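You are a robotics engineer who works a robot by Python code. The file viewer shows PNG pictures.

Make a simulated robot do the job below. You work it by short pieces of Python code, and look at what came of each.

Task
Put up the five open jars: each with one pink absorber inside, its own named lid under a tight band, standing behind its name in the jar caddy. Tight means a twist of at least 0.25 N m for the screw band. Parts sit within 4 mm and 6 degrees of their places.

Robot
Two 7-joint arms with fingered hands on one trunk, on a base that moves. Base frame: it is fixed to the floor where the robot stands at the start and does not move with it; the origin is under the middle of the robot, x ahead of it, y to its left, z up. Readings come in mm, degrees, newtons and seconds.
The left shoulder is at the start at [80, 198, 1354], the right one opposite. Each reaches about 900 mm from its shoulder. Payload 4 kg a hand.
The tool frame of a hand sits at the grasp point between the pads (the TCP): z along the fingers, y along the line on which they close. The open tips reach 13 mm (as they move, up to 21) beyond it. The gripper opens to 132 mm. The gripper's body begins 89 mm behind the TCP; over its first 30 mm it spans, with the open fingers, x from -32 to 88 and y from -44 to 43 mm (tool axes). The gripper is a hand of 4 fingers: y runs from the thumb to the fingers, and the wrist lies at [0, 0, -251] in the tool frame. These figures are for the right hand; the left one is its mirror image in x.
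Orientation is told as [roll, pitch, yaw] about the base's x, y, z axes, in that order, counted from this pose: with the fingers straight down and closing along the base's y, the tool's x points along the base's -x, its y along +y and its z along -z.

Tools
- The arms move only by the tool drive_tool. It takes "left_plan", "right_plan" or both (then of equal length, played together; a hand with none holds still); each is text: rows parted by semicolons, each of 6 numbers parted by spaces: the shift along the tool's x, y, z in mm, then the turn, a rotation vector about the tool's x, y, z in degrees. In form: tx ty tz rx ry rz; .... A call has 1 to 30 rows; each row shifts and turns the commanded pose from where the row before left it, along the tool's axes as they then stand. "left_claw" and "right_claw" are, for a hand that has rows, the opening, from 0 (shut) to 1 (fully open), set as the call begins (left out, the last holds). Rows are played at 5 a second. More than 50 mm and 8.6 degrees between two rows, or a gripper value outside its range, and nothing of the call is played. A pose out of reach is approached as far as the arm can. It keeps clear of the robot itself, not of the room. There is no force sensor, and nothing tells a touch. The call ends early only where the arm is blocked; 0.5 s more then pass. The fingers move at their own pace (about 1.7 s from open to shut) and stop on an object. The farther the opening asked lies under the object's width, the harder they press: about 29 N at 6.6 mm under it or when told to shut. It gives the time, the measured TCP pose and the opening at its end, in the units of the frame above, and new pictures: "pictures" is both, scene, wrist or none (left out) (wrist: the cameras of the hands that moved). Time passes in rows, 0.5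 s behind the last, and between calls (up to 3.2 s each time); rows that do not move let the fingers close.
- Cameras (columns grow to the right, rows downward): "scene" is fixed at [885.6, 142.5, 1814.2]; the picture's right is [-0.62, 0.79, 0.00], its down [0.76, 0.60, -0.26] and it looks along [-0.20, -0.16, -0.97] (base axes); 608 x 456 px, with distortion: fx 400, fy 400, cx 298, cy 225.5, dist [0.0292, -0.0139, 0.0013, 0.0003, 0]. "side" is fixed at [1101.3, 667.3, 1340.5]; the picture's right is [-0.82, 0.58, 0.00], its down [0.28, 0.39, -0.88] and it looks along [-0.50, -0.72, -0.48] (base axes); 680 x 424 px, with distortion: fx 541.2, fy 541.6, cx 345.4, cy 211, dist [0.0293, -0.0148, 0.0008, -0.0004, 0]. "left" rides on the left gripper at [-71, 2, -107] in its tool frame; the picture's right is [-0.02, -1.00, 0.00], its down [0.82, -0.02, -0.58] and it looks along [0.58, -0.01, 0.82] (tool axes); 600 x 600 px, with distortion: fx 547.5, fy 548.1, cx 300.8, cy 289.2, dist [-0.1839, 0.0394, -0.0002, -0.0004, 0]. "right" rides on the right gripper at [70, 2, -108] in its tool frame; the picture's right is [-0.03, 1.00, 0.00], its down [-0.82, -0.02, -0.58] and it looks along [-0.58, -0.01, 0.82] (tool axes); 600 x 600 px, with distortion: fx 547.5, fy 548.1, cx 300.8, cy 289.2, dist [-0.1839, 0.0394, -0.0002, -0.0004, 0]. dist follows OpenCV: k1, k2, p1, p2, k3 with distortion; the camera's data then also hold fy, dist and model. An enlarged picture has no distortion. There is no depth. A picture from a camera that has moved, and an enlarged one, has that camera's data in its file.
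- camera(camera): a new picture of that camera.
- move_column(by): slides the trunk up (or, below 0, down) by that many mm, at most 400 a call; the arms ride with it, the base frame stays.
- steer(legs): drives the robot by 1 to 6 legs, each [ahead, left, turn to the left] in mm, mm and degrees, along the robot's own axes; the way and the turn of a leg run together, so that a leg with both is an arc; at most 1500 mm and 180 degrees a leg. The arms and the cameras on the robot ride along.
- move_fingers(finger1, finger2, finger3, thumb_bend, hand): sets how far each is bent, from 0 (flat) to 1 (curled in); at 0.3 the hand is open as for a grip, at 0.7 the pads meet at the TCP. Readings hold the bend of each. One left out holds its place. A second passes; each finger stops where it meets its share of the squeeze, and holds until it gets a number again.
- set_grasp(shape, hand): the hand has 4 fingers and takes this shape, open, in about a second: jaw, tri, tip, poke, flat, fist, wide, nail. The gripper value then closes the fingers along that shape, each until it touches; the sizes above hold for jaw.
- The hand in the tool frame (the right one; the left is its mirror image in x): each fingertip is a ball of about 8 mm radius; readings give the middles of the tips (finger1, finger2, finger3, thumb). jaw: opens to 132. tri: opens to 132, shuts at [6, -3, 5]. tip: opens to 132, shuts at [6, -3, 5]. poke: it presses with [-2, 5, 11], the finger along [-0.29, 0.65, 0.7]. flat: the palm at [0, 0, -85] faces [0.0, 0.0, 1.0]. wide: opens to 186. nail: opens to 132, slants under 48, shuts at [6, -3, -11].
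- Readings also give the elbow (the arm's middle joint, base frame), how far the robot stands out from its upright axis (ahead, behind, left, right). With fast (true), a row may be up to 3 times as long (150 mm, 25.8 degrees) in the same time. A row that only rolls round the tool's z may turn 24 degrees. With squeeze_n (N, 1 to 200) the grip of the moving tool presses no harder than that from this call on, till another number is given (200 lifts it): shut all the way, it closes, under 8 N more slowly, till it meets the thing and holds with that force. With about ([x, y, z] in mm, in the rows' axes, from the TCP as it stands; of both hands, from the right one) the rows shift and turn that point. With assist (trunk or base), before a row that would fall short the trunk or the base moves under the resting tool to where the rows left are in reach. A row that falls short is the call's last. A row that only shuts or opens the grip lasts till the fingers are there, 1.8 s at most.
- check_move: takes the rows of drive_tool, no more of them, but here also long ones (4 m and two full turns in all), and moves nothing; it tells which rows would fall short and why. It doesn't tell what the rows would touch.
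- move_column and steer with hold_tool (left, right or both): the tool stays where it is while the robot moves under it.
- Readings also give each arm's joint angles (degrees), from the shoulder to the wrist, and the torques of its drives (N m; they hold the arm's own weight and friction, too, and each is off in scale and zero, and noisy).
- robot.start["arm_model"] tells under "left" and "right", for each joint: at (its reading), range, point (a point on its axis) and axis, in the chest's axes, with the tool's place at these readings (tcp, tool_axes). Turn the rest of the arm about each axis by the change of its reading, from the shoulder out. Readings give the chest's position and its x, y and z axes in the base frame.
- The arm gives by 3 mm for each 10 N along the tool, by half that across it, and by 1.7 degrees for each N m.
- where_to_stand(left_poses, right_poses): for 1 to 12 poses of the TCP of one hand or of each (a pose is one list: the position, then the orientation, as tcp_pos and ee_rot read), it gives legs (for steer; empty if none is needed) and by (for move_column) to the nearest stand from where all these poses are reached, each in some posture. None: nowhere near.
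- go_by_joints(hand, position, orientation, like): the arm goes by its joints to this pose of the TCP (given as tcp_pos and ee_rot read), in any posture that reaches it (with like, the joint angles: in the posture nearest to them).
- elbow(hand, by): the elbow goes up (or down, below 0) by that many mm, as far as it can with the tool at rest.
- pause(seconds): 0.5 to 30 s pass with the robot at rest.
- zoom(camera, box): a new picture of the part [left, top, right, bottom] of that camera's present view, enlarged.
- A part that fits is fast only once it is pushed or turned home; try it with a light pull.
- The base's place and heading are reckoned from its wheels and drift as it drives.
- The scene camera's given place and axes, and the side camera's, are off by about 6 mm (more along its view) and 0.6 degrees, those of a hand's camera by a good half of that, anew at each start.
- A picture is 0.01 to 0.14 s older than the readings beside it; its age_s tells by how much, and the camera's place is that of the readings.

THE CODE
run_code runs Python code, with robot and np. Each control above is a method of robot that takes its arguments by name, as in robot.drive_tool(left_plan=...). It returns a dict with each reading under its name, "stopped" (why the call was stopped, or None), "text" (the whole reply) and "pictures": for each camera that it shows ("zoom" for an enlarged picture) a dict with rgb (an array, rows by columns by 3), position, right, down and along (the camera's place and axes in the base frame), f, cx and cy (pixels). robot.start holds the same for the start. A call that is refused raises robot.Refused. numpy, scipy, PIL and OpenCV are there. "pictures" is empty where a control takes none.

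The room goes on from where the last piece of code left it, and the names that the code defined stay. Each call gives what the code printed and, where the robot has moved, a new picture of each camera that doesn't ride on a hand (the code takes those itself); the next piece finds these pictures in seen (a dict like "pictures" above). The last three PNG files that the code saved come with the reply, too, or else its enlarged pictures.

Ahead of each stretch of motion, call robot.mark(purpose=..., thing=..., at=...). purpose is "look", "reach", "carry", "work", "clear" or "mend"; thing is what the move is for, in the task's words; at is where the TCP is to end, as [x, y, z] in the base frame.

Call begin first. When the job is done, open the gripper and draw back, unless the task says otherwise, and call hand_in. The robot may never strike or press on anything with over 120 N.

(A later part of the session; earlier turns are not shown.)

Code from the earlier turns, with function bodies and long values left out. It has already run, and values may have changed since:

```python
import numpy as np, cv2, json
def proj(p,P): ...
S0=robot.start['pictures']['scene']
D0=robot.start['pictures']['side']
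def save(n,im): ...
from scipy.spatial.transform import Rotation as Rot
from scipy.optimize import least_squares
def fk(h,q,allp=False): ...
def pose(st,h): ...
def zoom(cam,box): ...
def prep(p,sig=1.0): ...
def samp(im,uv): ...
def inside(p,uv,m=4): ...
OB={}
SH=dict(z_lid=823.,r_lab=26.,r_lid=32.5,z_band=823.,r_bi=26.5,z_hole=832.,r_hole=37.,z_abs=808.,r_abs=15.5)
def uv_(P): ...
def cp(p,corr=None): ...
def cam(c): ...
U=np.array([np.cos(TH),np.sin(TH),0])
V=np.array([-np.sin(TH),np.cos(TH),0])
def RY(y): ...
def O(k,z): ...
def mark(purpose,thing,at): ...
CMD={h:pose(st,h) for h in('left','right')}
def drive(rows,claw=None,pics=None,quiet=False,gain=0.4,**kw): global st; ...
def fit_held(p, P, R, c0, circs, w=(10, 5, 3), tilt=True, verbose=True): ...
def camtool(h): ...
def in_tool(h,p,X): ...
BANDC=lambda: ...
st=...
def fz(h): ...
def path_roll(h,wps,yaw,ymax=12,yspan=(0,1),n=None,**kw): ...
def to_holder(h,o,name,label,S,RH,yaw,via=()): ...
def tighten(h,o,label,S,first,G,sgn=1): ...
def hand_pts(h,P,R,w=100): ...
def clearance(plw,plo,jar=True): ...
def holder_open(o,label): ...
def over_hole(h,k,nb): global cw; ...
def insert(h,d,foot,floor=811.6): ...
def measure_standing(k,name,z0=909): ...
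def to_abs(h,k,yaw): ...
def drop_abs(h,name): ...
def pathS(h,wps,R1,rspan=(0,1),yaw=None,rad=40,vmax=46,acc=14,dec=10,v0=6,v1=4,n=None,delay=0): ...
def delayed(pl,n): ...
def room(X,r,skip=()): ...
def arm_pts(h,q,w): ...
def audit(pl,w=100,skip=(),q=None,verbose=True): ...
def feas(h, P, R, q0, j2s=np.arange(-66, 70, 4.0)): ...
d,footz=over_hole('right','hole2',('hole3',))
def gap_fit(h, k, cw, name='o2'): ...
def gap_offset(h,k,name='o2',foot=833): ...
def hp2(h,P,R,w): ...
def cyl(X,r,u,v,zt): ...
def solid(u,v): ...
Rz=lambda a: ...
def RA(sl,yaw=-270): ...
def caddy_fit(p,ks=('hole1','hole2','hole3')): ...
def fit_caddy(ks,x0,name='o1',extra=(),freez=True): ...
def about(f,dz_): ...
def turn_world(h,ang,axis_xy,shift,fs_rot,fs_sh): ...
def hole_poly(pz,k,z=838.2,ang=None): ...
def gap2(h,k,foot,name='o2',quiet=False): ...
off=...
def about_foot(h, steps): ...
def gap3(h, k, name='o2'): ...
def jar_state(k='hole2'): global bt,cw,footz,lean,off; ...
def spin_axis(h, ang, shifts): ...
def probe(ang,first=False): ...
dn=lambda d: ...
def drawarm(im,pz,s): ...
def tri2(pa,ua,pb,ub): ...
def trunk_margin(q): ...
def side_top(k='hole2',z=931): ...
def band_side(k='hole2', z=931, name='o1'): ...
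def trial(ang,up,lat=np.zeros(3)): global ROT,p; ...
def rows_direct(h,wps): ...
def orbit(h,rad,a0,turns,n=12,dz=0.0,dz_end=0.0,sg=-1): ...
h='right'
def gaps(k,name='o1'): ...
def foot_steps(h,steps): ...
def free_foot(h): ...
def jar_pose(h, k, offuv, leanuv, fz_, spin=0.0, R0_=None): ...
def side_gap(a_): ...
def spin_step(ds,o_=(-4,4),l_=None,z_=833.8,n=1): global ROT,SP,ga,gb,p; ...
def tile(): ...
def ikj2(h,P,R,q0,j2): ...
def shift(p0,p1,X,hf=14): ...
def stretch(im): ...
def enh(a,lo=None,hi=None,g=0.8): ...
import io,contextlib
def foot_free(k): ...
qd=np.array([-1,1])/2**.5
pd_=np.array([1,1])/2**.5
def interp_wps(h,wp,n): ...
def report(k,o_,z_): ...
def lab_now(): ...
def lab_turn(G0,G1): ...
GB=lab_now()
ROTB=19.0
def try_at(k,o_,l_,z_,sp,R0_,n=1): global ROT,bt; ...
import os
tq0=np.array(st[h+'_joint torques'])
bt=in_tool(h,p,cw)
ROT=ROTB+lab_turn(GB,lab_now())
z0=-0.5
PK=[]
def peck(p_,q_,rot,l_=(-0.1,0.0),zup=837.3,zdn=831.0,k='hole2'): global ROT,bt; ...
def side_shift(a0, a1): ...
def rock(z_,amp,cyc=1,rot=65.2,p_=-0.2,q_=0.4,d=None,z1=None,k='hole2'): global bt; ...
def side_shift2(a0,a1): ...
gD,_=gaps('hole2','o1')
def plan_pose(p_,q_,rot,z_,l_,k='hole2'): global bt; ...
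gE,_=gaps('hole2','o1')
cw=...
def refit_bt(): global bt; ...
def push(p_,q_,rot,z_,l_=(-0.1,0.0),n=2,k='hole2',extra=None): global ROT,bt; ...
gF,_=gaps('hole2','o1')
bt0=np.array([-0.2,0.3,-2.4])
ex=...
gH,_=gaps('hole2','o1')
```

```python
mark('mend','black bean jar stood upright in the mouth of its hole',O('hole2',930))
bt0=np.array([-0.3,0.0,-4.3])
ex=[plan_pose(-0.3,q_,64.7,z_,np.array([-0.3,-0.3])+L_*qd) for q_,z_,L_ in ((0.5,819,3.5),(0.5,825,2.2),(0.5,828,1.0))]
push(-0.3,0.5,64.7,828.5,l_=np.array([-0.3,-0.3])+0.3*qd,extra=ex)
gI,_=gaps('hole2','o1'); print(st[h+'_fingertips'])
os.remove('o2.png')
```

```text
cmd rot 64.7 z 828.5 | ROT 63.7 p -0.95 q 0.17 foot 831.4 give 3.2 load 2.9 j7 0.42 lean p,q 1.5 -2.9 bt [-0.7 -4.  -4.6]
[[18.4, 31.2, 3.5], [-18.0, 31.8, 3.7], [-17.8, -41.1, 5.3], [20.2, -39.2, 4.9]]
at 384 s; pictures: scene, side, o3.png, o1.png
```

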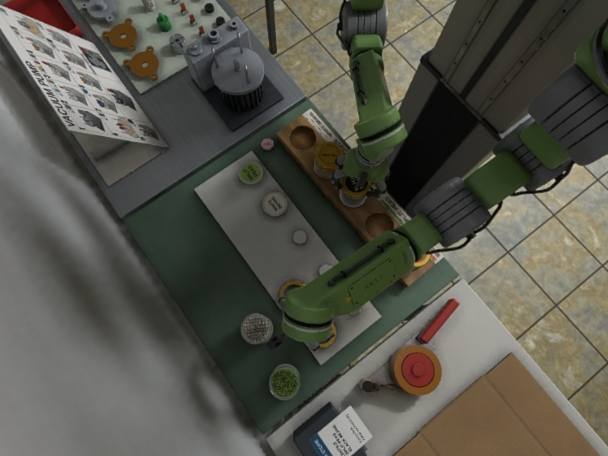

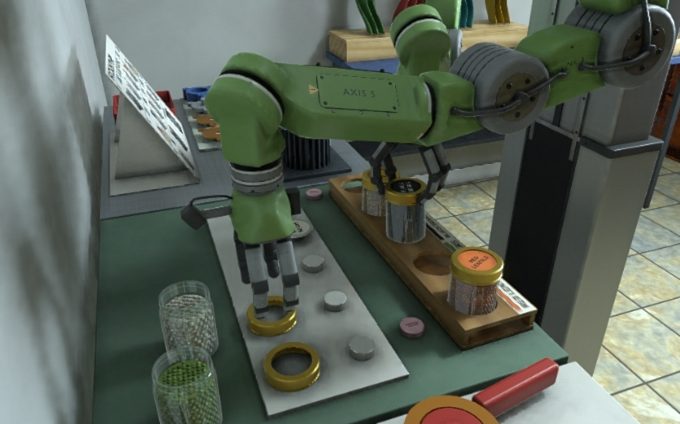

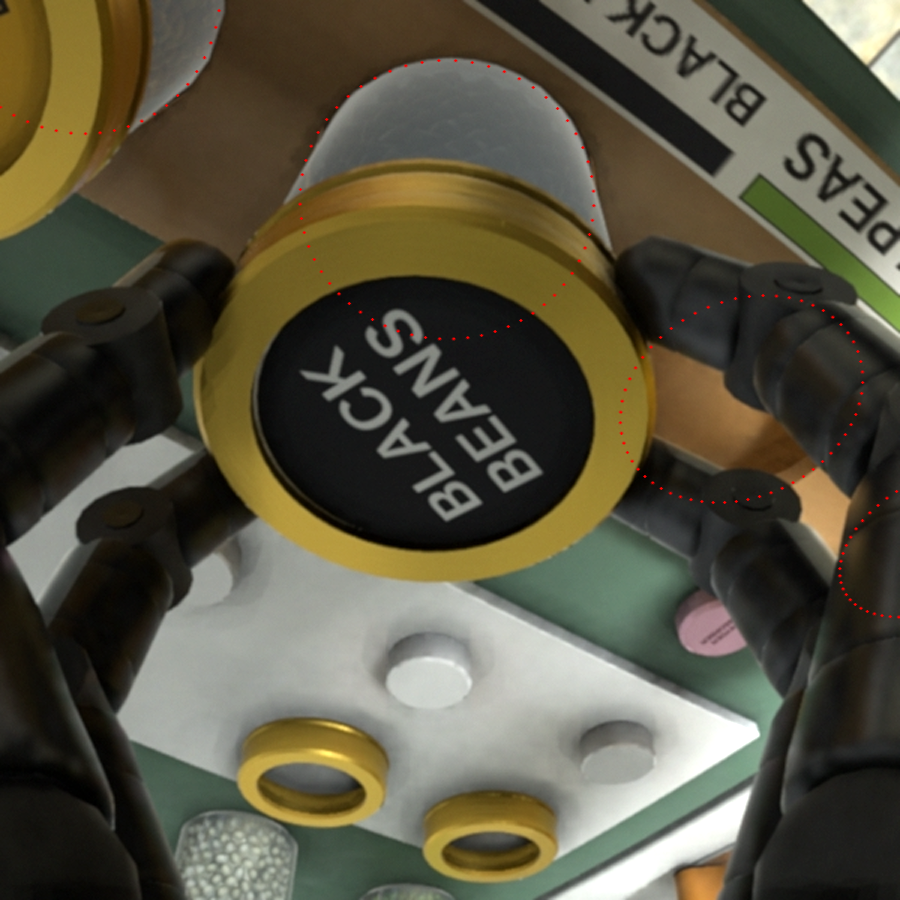

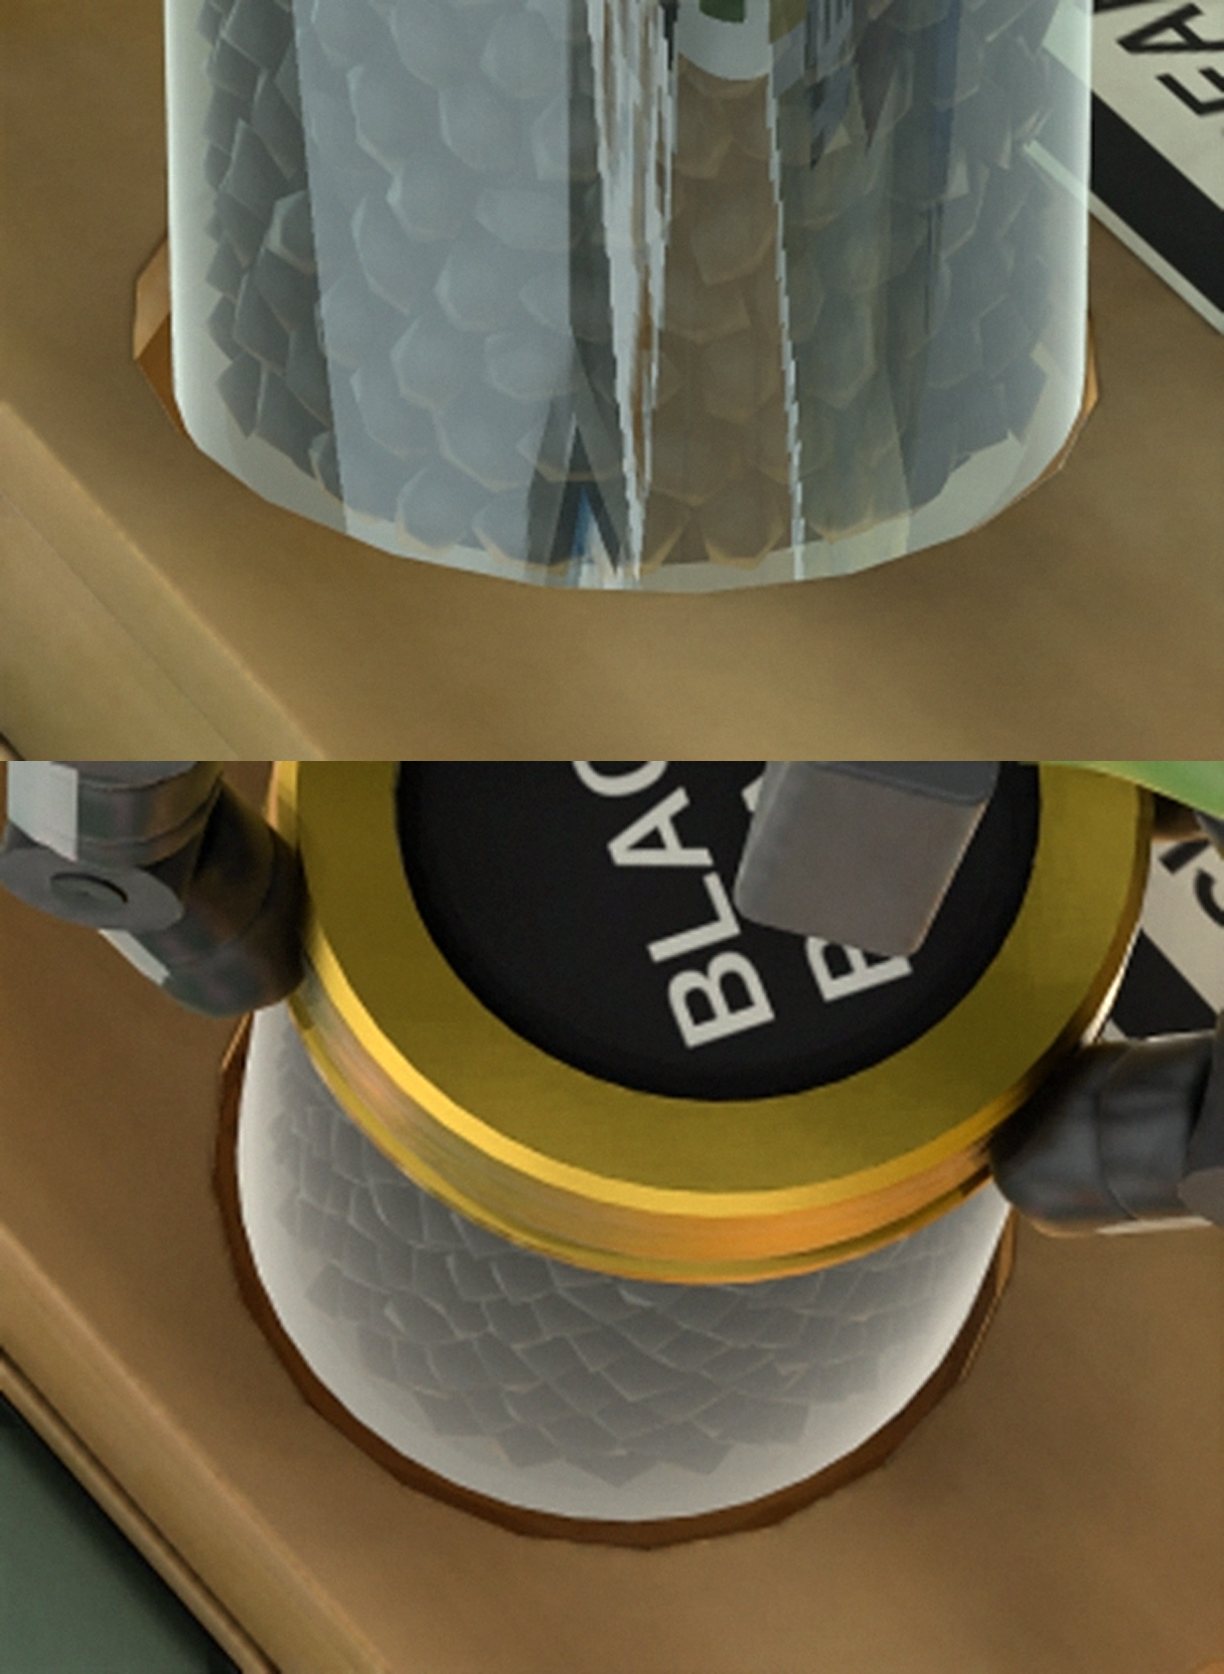

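```python
def wrench(h,dtq,q=None):
    q=np.array(st[h+'_joint angles']) if q is None else q; P0,R0_=fk(h,q)[:2]; J=np.zeros((6,7))
    for i in range(7):
        q1=q.astype(float).copy(); q1[i]+=0.05; P1,R1=fk(h,q1)[:2]
        J[:3,i]=(P1-P0)/1000/np.radians(0.05); J[3:,i]=Rot.from_matrix(R1@R0_.T).as_rotvec()/np.radians(0.05)
    Wt=1/np.array([1,1,0.8,0.5,0.25,0.25,0.15]); return np.linalg.lstsq(J.T*Wt[:,None],np.array(dtq)*Wt,rcond=None)[0],J
w_,J=wrench(h,np.array(st[h+'_joint torques'])-tq0); print(w_,'lever of each joint for a vertical force',J[2].round(3))
top=cw.copy(); print('band top',top,uv_(top[:2]-OB['hole2']))
mark('clear','let go of the black bean jar to press on it',top+[0,0,19])
Rv=plan_pose(0,0,65.0+6.5,830,(0,0))[1]; print('closing axis azimuth',np.degrees(np.arctan2(*uv_(Rv[:2,1])[::-1])))
Pc,Rc=CMD[h]; Pm=pose(st,h)[0]
w1=(np.r_[top[:2]+0.3*(Pm[:2]-top[:2]),Pc[2]+3],Rc)
drive({h:rows_direct(h,[w1,w1,(np.r_[top[:2],top[2]+8],Rc),(np.r_[top[:2],top[2]+20],Rv)])},claw={h:76},pics='wrist',gain=0,quiet=True)
gJ,_=gaps('hole2','o1'); print(side_shift2(gI,gJ)); os.remove('o1.png')
save('o1',cv2.resize(st['pictures'][h]['rgb'],None,fx=1.4,fy=1.4))
```

```text
[-10.7   -2.71  -4.66   1.05  -2.17  -0.27] lever of each joint for a vertical force [ 0.    0.25  0.38  0.3  -0.   -0.    0.  ]
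band top [527.24  37.38 929.81] [ 2.81 -1.8 ]
closing axis azimuth 133.93435819115618
[(0.18, 0.0, 0.94), (0.06, 0.0, 0.87)]
at 385 s; pictures: scene, side, o1.png
```

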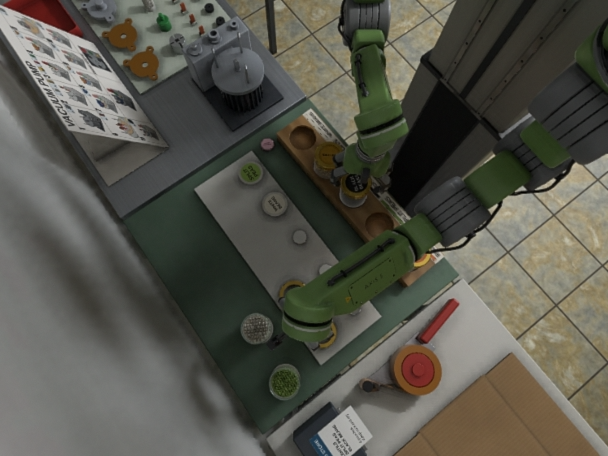

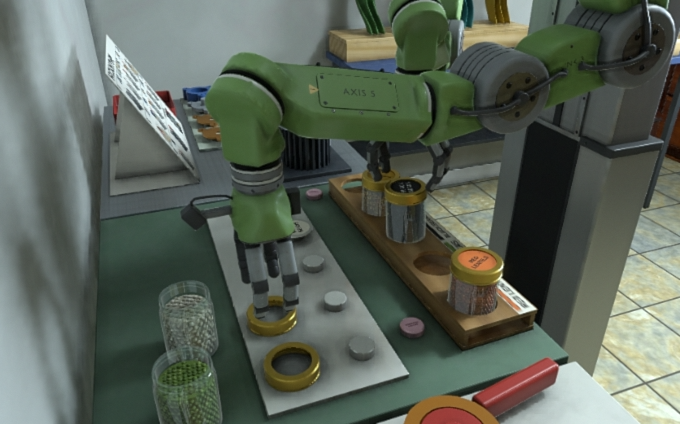

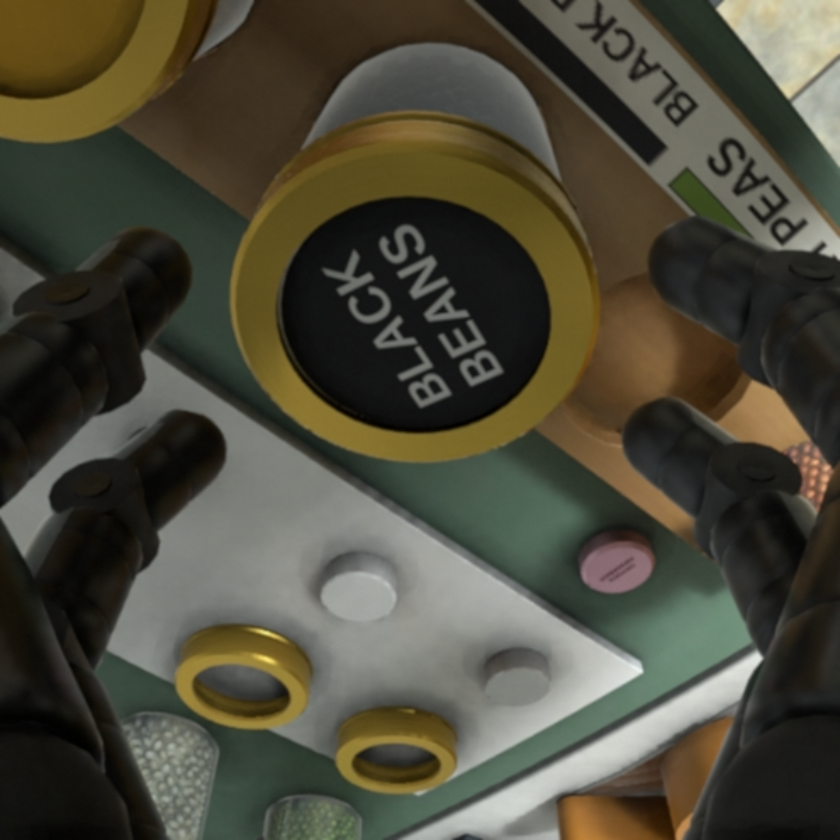

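```python
p=st['pictures'][h]; P,R=pose(st,h); camtool(h); ct,nt,cw,im=fit_held(p,P,R,top,BANDC(),w=(12,8,5,3)); top=cw.copy()
tq0=np.array(st[h+'_joint torques']); z0=fz(h); print('z0',z0,'tq0',tq0,'meas-cmd',P-CMD[h][0])
Q3=qd[0]*U+qd[1]*V; P3=pd_[0]*U+pd_[1]*V
RP=CMD[h][1].copy(); dxy=(P-CMD[h][0])*np.array([.5,.5,0])
def press_pose(dq,dp,z_): return (np.r_[top[:2],z_]+dq*Q3+dp*P3-dxy,RP)
def force():
    dt=np.array(st[h+'_joint torques'])-tq0; w_,J=wrench(h,dt)
    P,R=pose(st,h); e=P-CMD[h][0]; ft=np.array(st[h+'_fingertips'])
    print('give %.1f (%.0f N) lateral p,q %.1f %.1f | wrench F(U,V,z)'%(e[2]-z0,(e[2]-z0)/0.3,e@P3,e@Q3),w_[:3].round(0),'M',w_[3:].round(1),'| TCP z %.1f'%P[2],'tips',ft.round(0).tolist())
    return max((e[2]-z0)/0.3,abs(w_[2]))
zc=top[2]+13+1.2
mark('work','press the black bean jar into its hole',press_pose(19,0,zc)[0])
wps=[press_pose(d_,0,z_) for d_,z_ in ((5,zc+7),(10,zc+7),(15,zc+6),(19,zc+5),(19,zc+4),(19,zc+2),(19,zc-1),(19,zc-5),(19,zc-10),(19,zc-14),(19,zc-16))]
drive({h:rows_direct(h,wps)},claw={h:0},pics='wrist',gain=0,quiet=True)
force(); gK,_=gaps('hole2','o1'); print(side_shift2(gJ,gK))
u,v=proj(cp(D0),O('hole2',925))[0]; a_=zoom('side',[u-75,v-55,u+75,v+45])
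save('o1',np.hstack([np.clip(a_['rgb']*1.6,0,255).astype(np.uint8),np.clip(gK['rgb']*2.0,0,255).astype(np.uint8)]))
```

```text
held: centre in tool [-1.62 -0.07 20.97] tilt in tool (deg) [-2.33 -2.6 ] world [527.97  38.5  930.23] world tilt [ 3.26 -1.04] med px 0.18 n 93
z0 1.3870964200157232 tq0 [-1.61  3.41 12.51  2.96 -0.06  0.15  0.24] meas-cmd [-0.74  0.42  1.39]
give 12.2 (41 N) lateral p,q 1.1 -0.9 | wrench F(U,V,z) [-17.  -5. -31.] M [ 4.  -3.9  0.1] | TCP z 942.0 tips [[18.0, 19.0, 6.0], [-18.0, 17.0, 6.0], [-18.0, -11.0, 5.0], [20.0, -18.0, 5.0]]
[(0.22, 0.27, 0.93), (0.35, 0.41, 0.91)]
at 388 s; pictures: scene, side, o1.png
```

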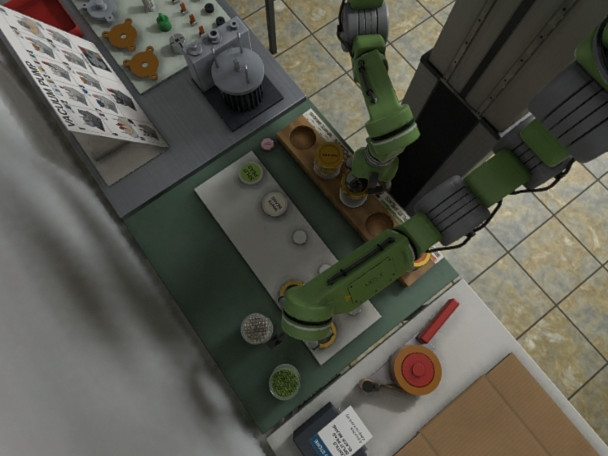

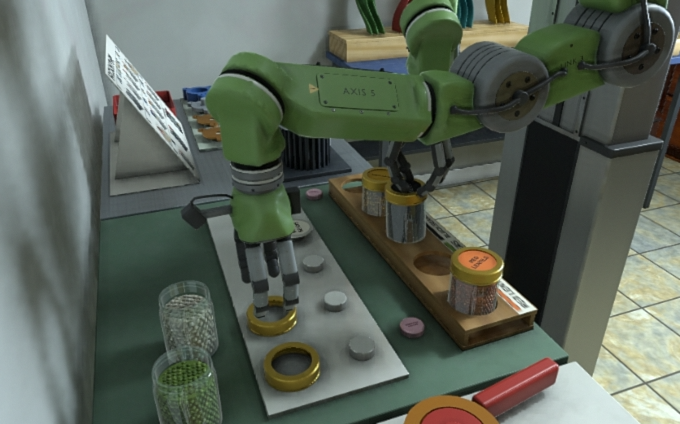

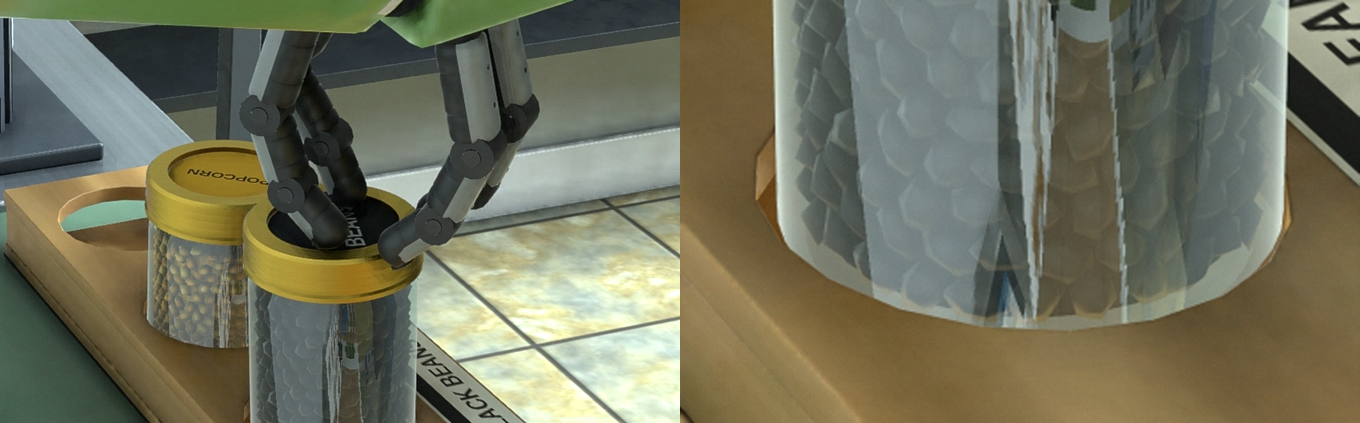

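```python
wps=[press_pose(d_,0,z_) for d_,z_ in ((19,zc-6),(19,zc+3),(18,zc+4),(18,zc+4),(18,zc+4))]
drive({h:rows_direct(h,wps)},claw={h:0},gain=0,quiet=True); print(st[h+'_grip_width'],st[h+'_fingertips'])
assert st[h+'_grip_width']<3
tq0=np.array(st[h+'_joint torques']); z0=0.5*(z0+fz(h)); print('z0',z0)
wps=[press_pose(18,0,z_) for z_ in (zc+1,zc-3,zc-9,zc-15,zc-19)]
drive({h:rows_direct(h,wps)},gain=0,quiet=True)
def look2():
    g_,_=gaps('hole2','o1'); u,v=proj(cp(D0),O('hole2',920))[0]; a_=zoom('side',[u-75,v-55,u+75,v+45])
    save('o1',np.hstack([np.clip(a_['rgb']*1.6,0,255).astype(np.uint8),np.clip(g_['rgb']*2.0,0,255).astype(np.uint8)])); return g_
force(); gK=look2(); print(side_shift2(gJ,gK))
```

```text
0.2 [[18.0, 6.0, 5.0], [-18.6, 7.9, 6.1], [-17.9, -5.4, 6.7], [18.3, -10.4, 4.4]]
z0 1.4795851914406626
give 13.4 (45 N) lateral p,q 1.5 5.1 | wrench F(U,V,z) [ -1. -19. -38.] M [ 6.4 -1.8  0.1] | TCP z 940.3 tips [[18.0, 2.0, 3.0], [-18.0, 4.0, 4.0], [-18.0, -5.0, 4.0], [18.0, -6.0, 4.0]]
[(3.0, 0.69, 0.7), (4.46, 0.69, 0.54)]
at 391 s; pictures: scene, side, o1.png
```

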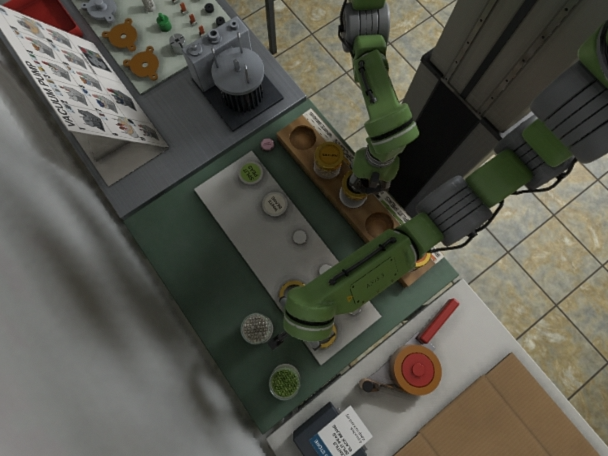

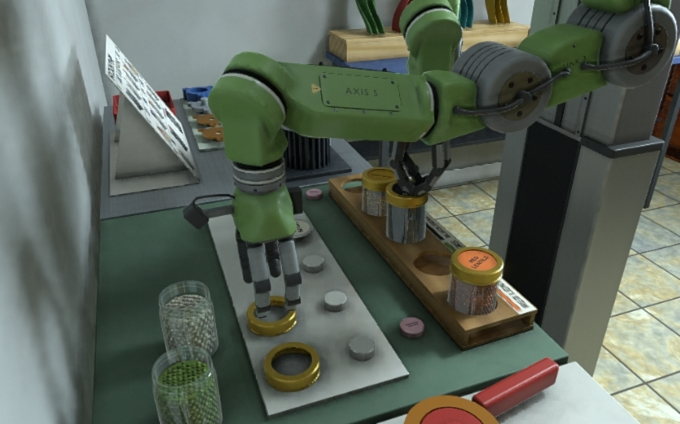

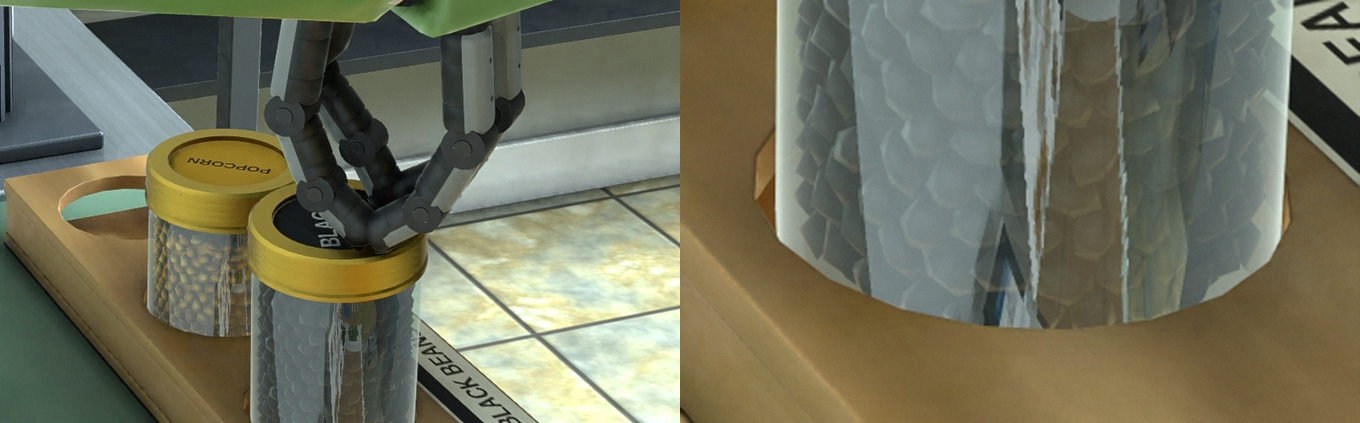

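```python
ZP=zc-19
wps=[press_pose(18+1.0*(i+1),0.3*(i+1),ZP-3.5*(i+1)) for i in range(2)]; ZP-=7
drive({h:rows_direct(h,wps)},gain=0,quiet=True)
force(); gL=look2(); print(side_shift2(gK,gL))
```

```text
give 19.1 (64 N) lateral p,q 2.3 5.8 | wrench F(U,V,z) [ -5. -22. -52.] M [ 8.2 -3.   0. ] | TCP z 939.0 tips [[18.0, 2.0, 2.0], [-18.0, 4.0, 4.0], [-18.0, -5.0, 4.0], [19.0, -6.0, 4.0]]
[(1.3, 0.27, 0.78), (2.73, 0.27, 0.71)]
at 392 s; pictures: scene, side, o1.png
```

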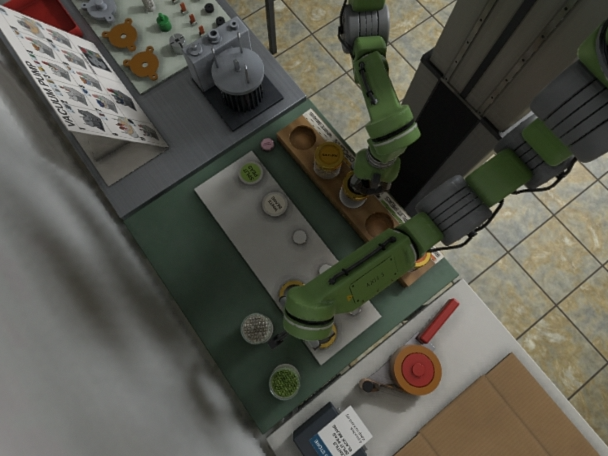

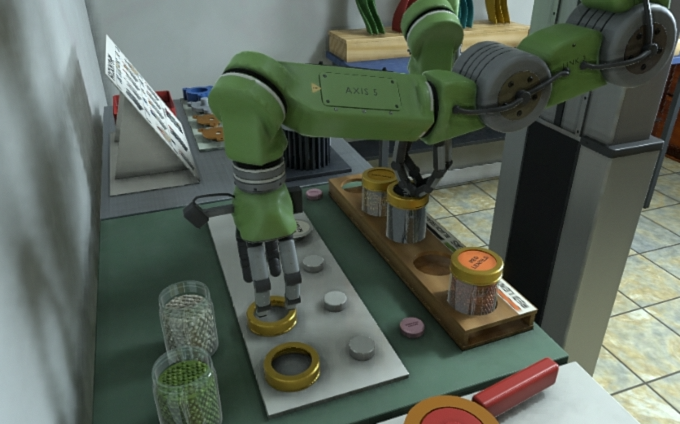

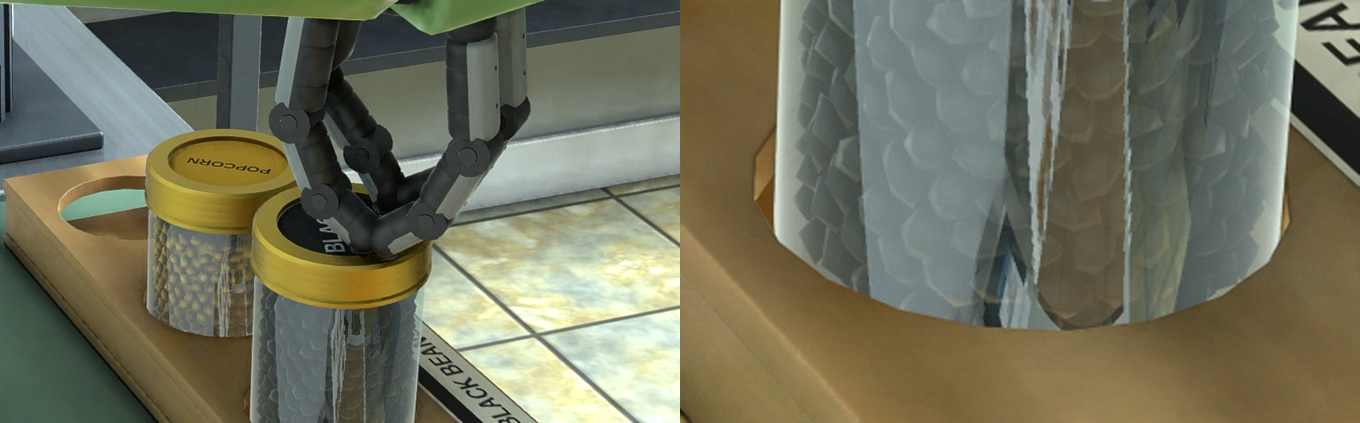

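```python
print({k:SH[k] for k in SH if 'b' in k})
p=cam('right'); st['pictures'][h]=p; P,R=pose(st,h)
u,v=proj(cp(D0),O('hole2',880))[0]; a_=zoom('side',[u-70,v-45,u+70,v+42])
u,v=proj(cp(S0),O('hole2',890))[0]; b_=zoom('scene',[u-32,v-24,u+32,v+24])
save('o1',np.hstack([cv2.resize(np.clip(a_['rgb']*1.6,0,255).astype(np.uint8),(964,600)),np.clip(p['rgb']*1.4,0,255).astype(np.uint8)]))
save('o2',cv2.resize(np.clip(b_['rgb']*1.8,0,255).astype(np.uint8),None,fx=1.5,fy=1.5))
```

```text
{'r_lab': 26.761178136026093, 'z_band': 827.0745836061025, 'r_bi': 26.631412927169112, 'z_abs': 811.0, 'r_abs': 17.72188975833693, 'z_tab': 801.5, 'r_body': 35.02978179758795, 'r_ball': 8.475347357658732, 'z_abst': 811.0774460265609, 'z_absb': 802.7007393703028, 'r_band': 36.23226468599745, 'z_bando': 826.203202939341, 'z_bandb': 808.618406320173, 'r_bandb': 36.54803998223016, 'z_lidb': 825.5962079066489, 'z_jarb': 804.0332879564571, 'r_jarb': 34.61639884448199}
at 392 s; pictures: o1.png, o2.png
```

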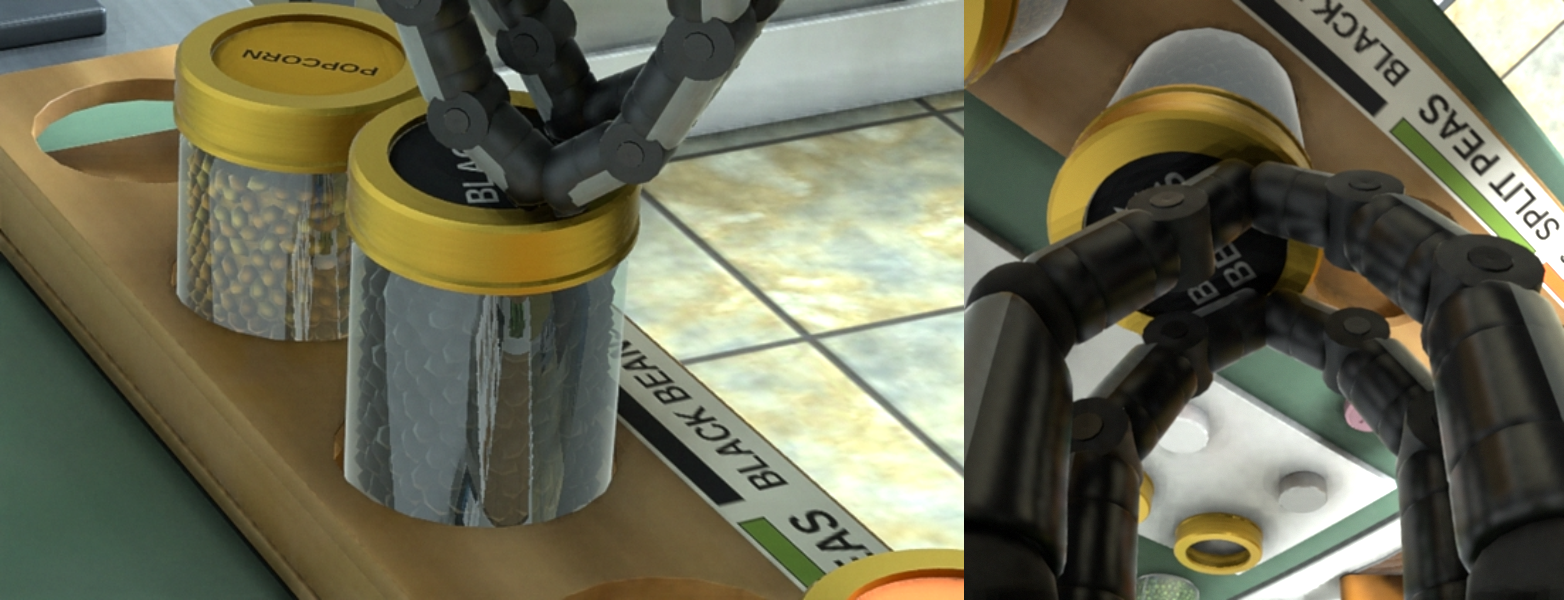

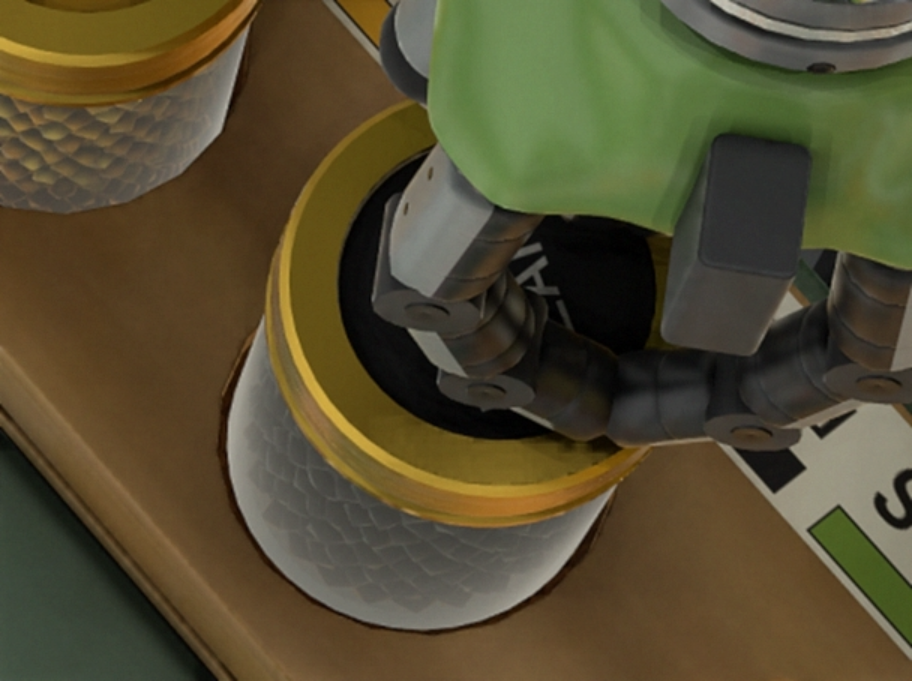

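```python
def fit_jar(x0,k='hole2',name='o1',zc_=880,ws=(14,9,5,3),verbose=True):
    u,v=proj(cp(D0),O(k,zc_))[0]; a_=zoom('side',[u-66,v-41,u+66,v+41])
    u,v=proj(cp(S0),O(k,zc_+10))[0]; b_=zoom('scene',[u-30,v-23,u+30,v+23])
    x=np.array(x0,float); PS=[(cp(p_),prep(p_),p_) for p_ in (a_,b_)]
    def pts(x,r,dz,t):
        return x[:3]+np.stack([r*np.cos(t),r*np.sin(t),dz+0*t],1)@Rot.from_rotvec([x[3],x[4],0]).as_matrix().T
    def feats(x,q):
        Rt=Rot.from_rotvec([x[3],x[4],0]).as_matrix(); d=Rt.T@(q['position']-x[:3]); az=np.arctan2(d[1],d[0]); a=np.arccos(35/np.hypot(d[0],d[1])); F=[]
        F.append((SH['r_bandb'],-18.45,az+np.linspace(-1.25,1.25,40),'t')); F.append((SH['r_bi'],0.0,az+np.linspace(-1.5,1.5,40),'t'))
        F.append((SH['r_band'],-0.9,az+np.r_[np.linspace(1.7,2.6,14),np.linspace(-2.6,-1.7,14)],'t'))
        zz=np.linspace(-(x[2]-846),-34,22)
        for s_ in (-1,1): F.append((35.03,zz,np.full(22,az+s_*a),'z'))
        return F
    for ww in ws:
        M=[]
        for q,im,p_ in PS:
            for r,dz,t,kind in feats(x,q):
                uv=proj(q,pts(x,r,dz,t)); tg=(proj(q,pts(x,r,dz,t+.01)) if kind=='t' else proj(q,pts(x,r,dz+0.3,t)))-uv; n=np.stack([tg[:,1],-tg[:,0]],1); n/=np.linalg.norm(n,axis=1)[:,None]
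                s=np.arange(-ww,ww+.01,.25); Pp=uv[:,None]+n[:,None]*s[None,:,None]
                g=np.linalg.norm(samp(im,Pp+n[:,None]*.7)-samp(im,Pp-n[:,None]*.7),axis=-1)/1.4; i=g.argmax(1)
                ok=(i>0)&(i<len(s)-1)&(g.max(1)>1.5)&inside(p_,uv)
                M.append((q,r,(dz+0*t)[ok],t[ok],Pp[np.arange(len(t)),i][ok],n[ok]))
        def f(y): return np.concatenate([((proj(q,pts(y,r,dz,t))-uv)*n).sum(1) for q,r,dz,t,uv,n in M if len(t)])
        s_=least_squares(f,x,loss='cauchy',f_scale=max(0.6,ww/6),x_scale=[1,1,1,.01,.01]); x=s_.x
    nr=Rot.from_rotvec([x[3],x[4],0]).apply([0,0,1]); L=np.degrees(uv_(nr[:2])); o=uv_(x[:2]-OB[k]); om=uv_(x[:2]-nr[:2]*(x[2]-838.2)-OB[k])
    if verbose: print('band top z %.1f  top p,q %.1f %.1f  at plate p,q %.1f %.1f lean p,q %.1f %.1f  med %.2f n %d'%(x[2],o@pd_,o@qd,om@pd_,om@qd,L@pd_,L@qd,np.median(np.abs(s_.fun)),len(s_.fun)))
    ims=[]
    for q,im,p_ in PS:
        i2=np.clip(p_['rgb']*1.7,0,255).astype(np.uint8)
        for q2,r,dz,t,uv,n in M:
            if q2 is q and len(t):
                for u,v in proj(q,pts(x,r,dz,t)): cv2.circle(i2,(int(u*16),int(v*16)),14,(255,0,0),-1,cv2.LINE_AA,4)
        ims.append(cv2.resize(i2,(int(i2.shape[1]*480/i2.shape[0]),480)))
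    if name: save(name,np.hstack(ims))
    return x,float(np.median(np.abs(s_.fun)))
def fit_jar_best(x0,k='hole2',dzs=(0,-2.5,-5,2.5),name='o1'):
    best=None
    for dz in dzs:
        x1=np.array(x0,float); x1[2]+=dz; x,m=fit_jar(x1,k,None,verbose=False)
        if best is None or m<best[1]: best=(x,m)
    return fit_jar(best[0],k,name,ws=(5,3))[0]
XJ=fit_jar_best(np.r_[OB['hole2']+3*P3[:2],927,0,0.02])
```

```text
band top z 926.4  top p,q 3.6 1.8  at plate p,q -1.0 0.7 lean p,q 3.0 0.7  med 0.28 n 263
at 392 s; pictures: o1.png
```

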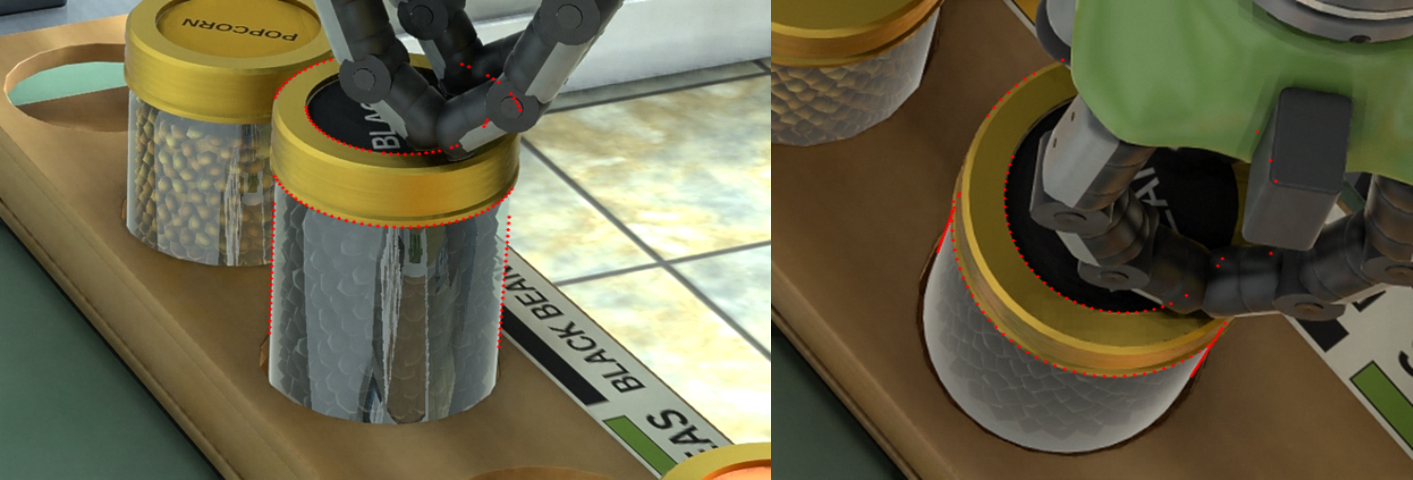

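```python
seq=[-3,-6,-7,-3,1,1,-3,-7,-7,-3,0,0,-3,-5]
wps=[press_pose(18.5,dp_,ZP-4.0*(i+1)/len(seq)) for i,dp_ in enumerate(seq)]; ZP-=4
drive({h:rows_direct(h,wps)},gain=0,quiet=True)
force(); P,R=pose(st,h)
XJ=fit_jar_best(np.r_[XJ[:2]-3*P3[:2],XJ[2]+(P[2]-939.0),0,0])
```

```text
give 23.2 (77 N) lateral p,q 7.2 6.2 | wrench F(U,V,z) [-14. -38. -63.] M [11.4 -5.2 -0.1] | TCP z 939.1 tips [[18.0, 2.0, 2.0], [-18.0, 4.0, 4.0], [-18.0, -5.0, 4.0], [19.0, -6.0, 4.0]]
band top z 926.3  top p,q 3.1 1.5  at plate p,q -1.1 0.6 lean p,q 2.8 0.6  med 0.29 n 264
at 395 s; pictures: scene, side, o1.png
```

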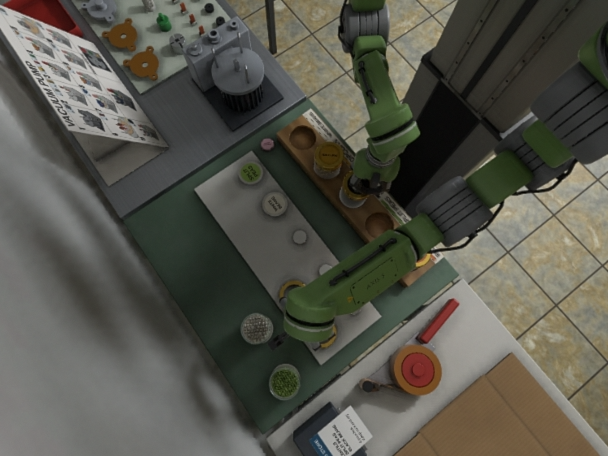

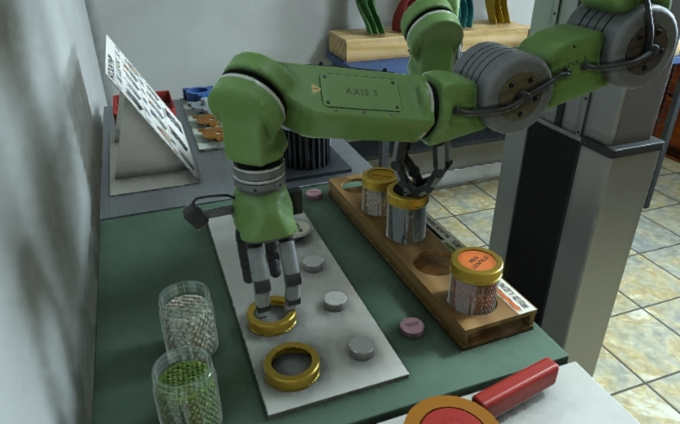

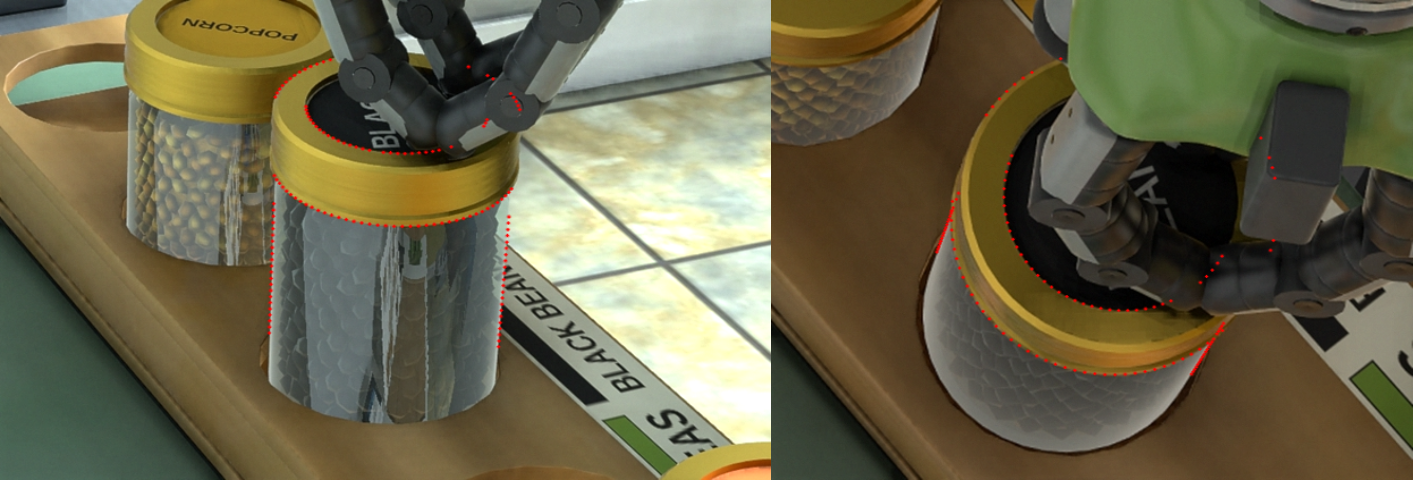

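```python
def force():
    dt=np.array(st[h+'_joint torques'])-tq0; w_,J=wrench(h,dt); Wt=1/np.array([1,1,0.8,0.5,0.25,0.25,0.15])
    A=np.vstack([J.T*Wt[:,None],np.c_[np.zeros((3,3)),np.eye(3)*2.0]]); w2=np.linalg.lstsq(A,np.r_[dt*Wt,0,0,0],rcond=None)[0]
    P,R=pose(st,h); e=P-CMD[h][0]; dr=np.degrees(Rot.from_matrix(R@CMD[h][1].T).as_rotvec())
    print('give %.1f (%.0f N) lateral p,q %.1f %.1f | F p,q,z %.0f %.0f %.0f'%(e[2]-z0,(e[2]-z0)/0.3,e@P3,e@Q3,w2[:2]@pd_,w2[:2]@qd,w2[2]),'M',w2[3:].round(1),'hand tilt',dr.round(1),'| TCP z %.1f'%P[2],'dtq',dt.round(1))
    return max((e[2]-z0)/0.3,np.linalg.norm(w2[:3]))
force()
Pm=pose(st,h)[0]; Pc=CMD[h][0]; top=XJ[:3].copy(); zc=top[2]+13+1.0
wps=[(np.r_[Pc[:2]+(Pm[:2]-dxy[:2]-Pc[:2])*f_,Pc[2]+dz],RP) for f_,dz in ((0.4,9),(0.8,18),(1,26),(1,30))]
wps+=[press_pose(d_,dp_,z_) for d_,dp_,z_ in ((10,-1,zc+6),(-6,-2,zc+6),(-17,-3,zc+5),(-19,-3,zc+3),(-19,-3,zc),(-19,-3,zc-5),(-19,-3,zc-11),(-19,-3,zc-16),(-19,-3,zc-18))]
mark('work','press the black bean jar into its hole',press_pose(-19,-3,zc)[0]); ZP=zc-18
drive({h:rows_direct(h,wps)},gain=0,quiet=True)
force(); P,R=pose(st,h)
XJ=fit_jar_best(np.r_[XJ[:2]-2*P3[:2]-2*Q3[:2],P[2]-12,0,0])
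```

```text
give 23.2 (77 N) lateral p,q 7.2 6.2 | F p,q,z -13 -9 -48 M [ 1.5 -0.7  0.2] hand tilt [ 0.8 -0.6 -0.4] | TCP z 939.1 dtq [  2.4 -13.9 -29.9 -11.   -0.9  -0.7  -0.1]
give 15.7 (52 N) lateral p,q 1.9 1.0 | F p,q,z -1 1 -39 M [ 0.8 -0.6  0. ] hand tilt [-0.3  0.2 -0.2] | TCP z 939.5 dtq [ -0.2  -7.  -20.   -8.1   0.6  -0.1   0. ]
band top z 926.3  top p,q 3.1 1.1  at plate p,q -1.2 0.6 lean p,q 2.8 0.4  med 0.27 n 261
at 398 s; pictures: scene, side, o1.png
```

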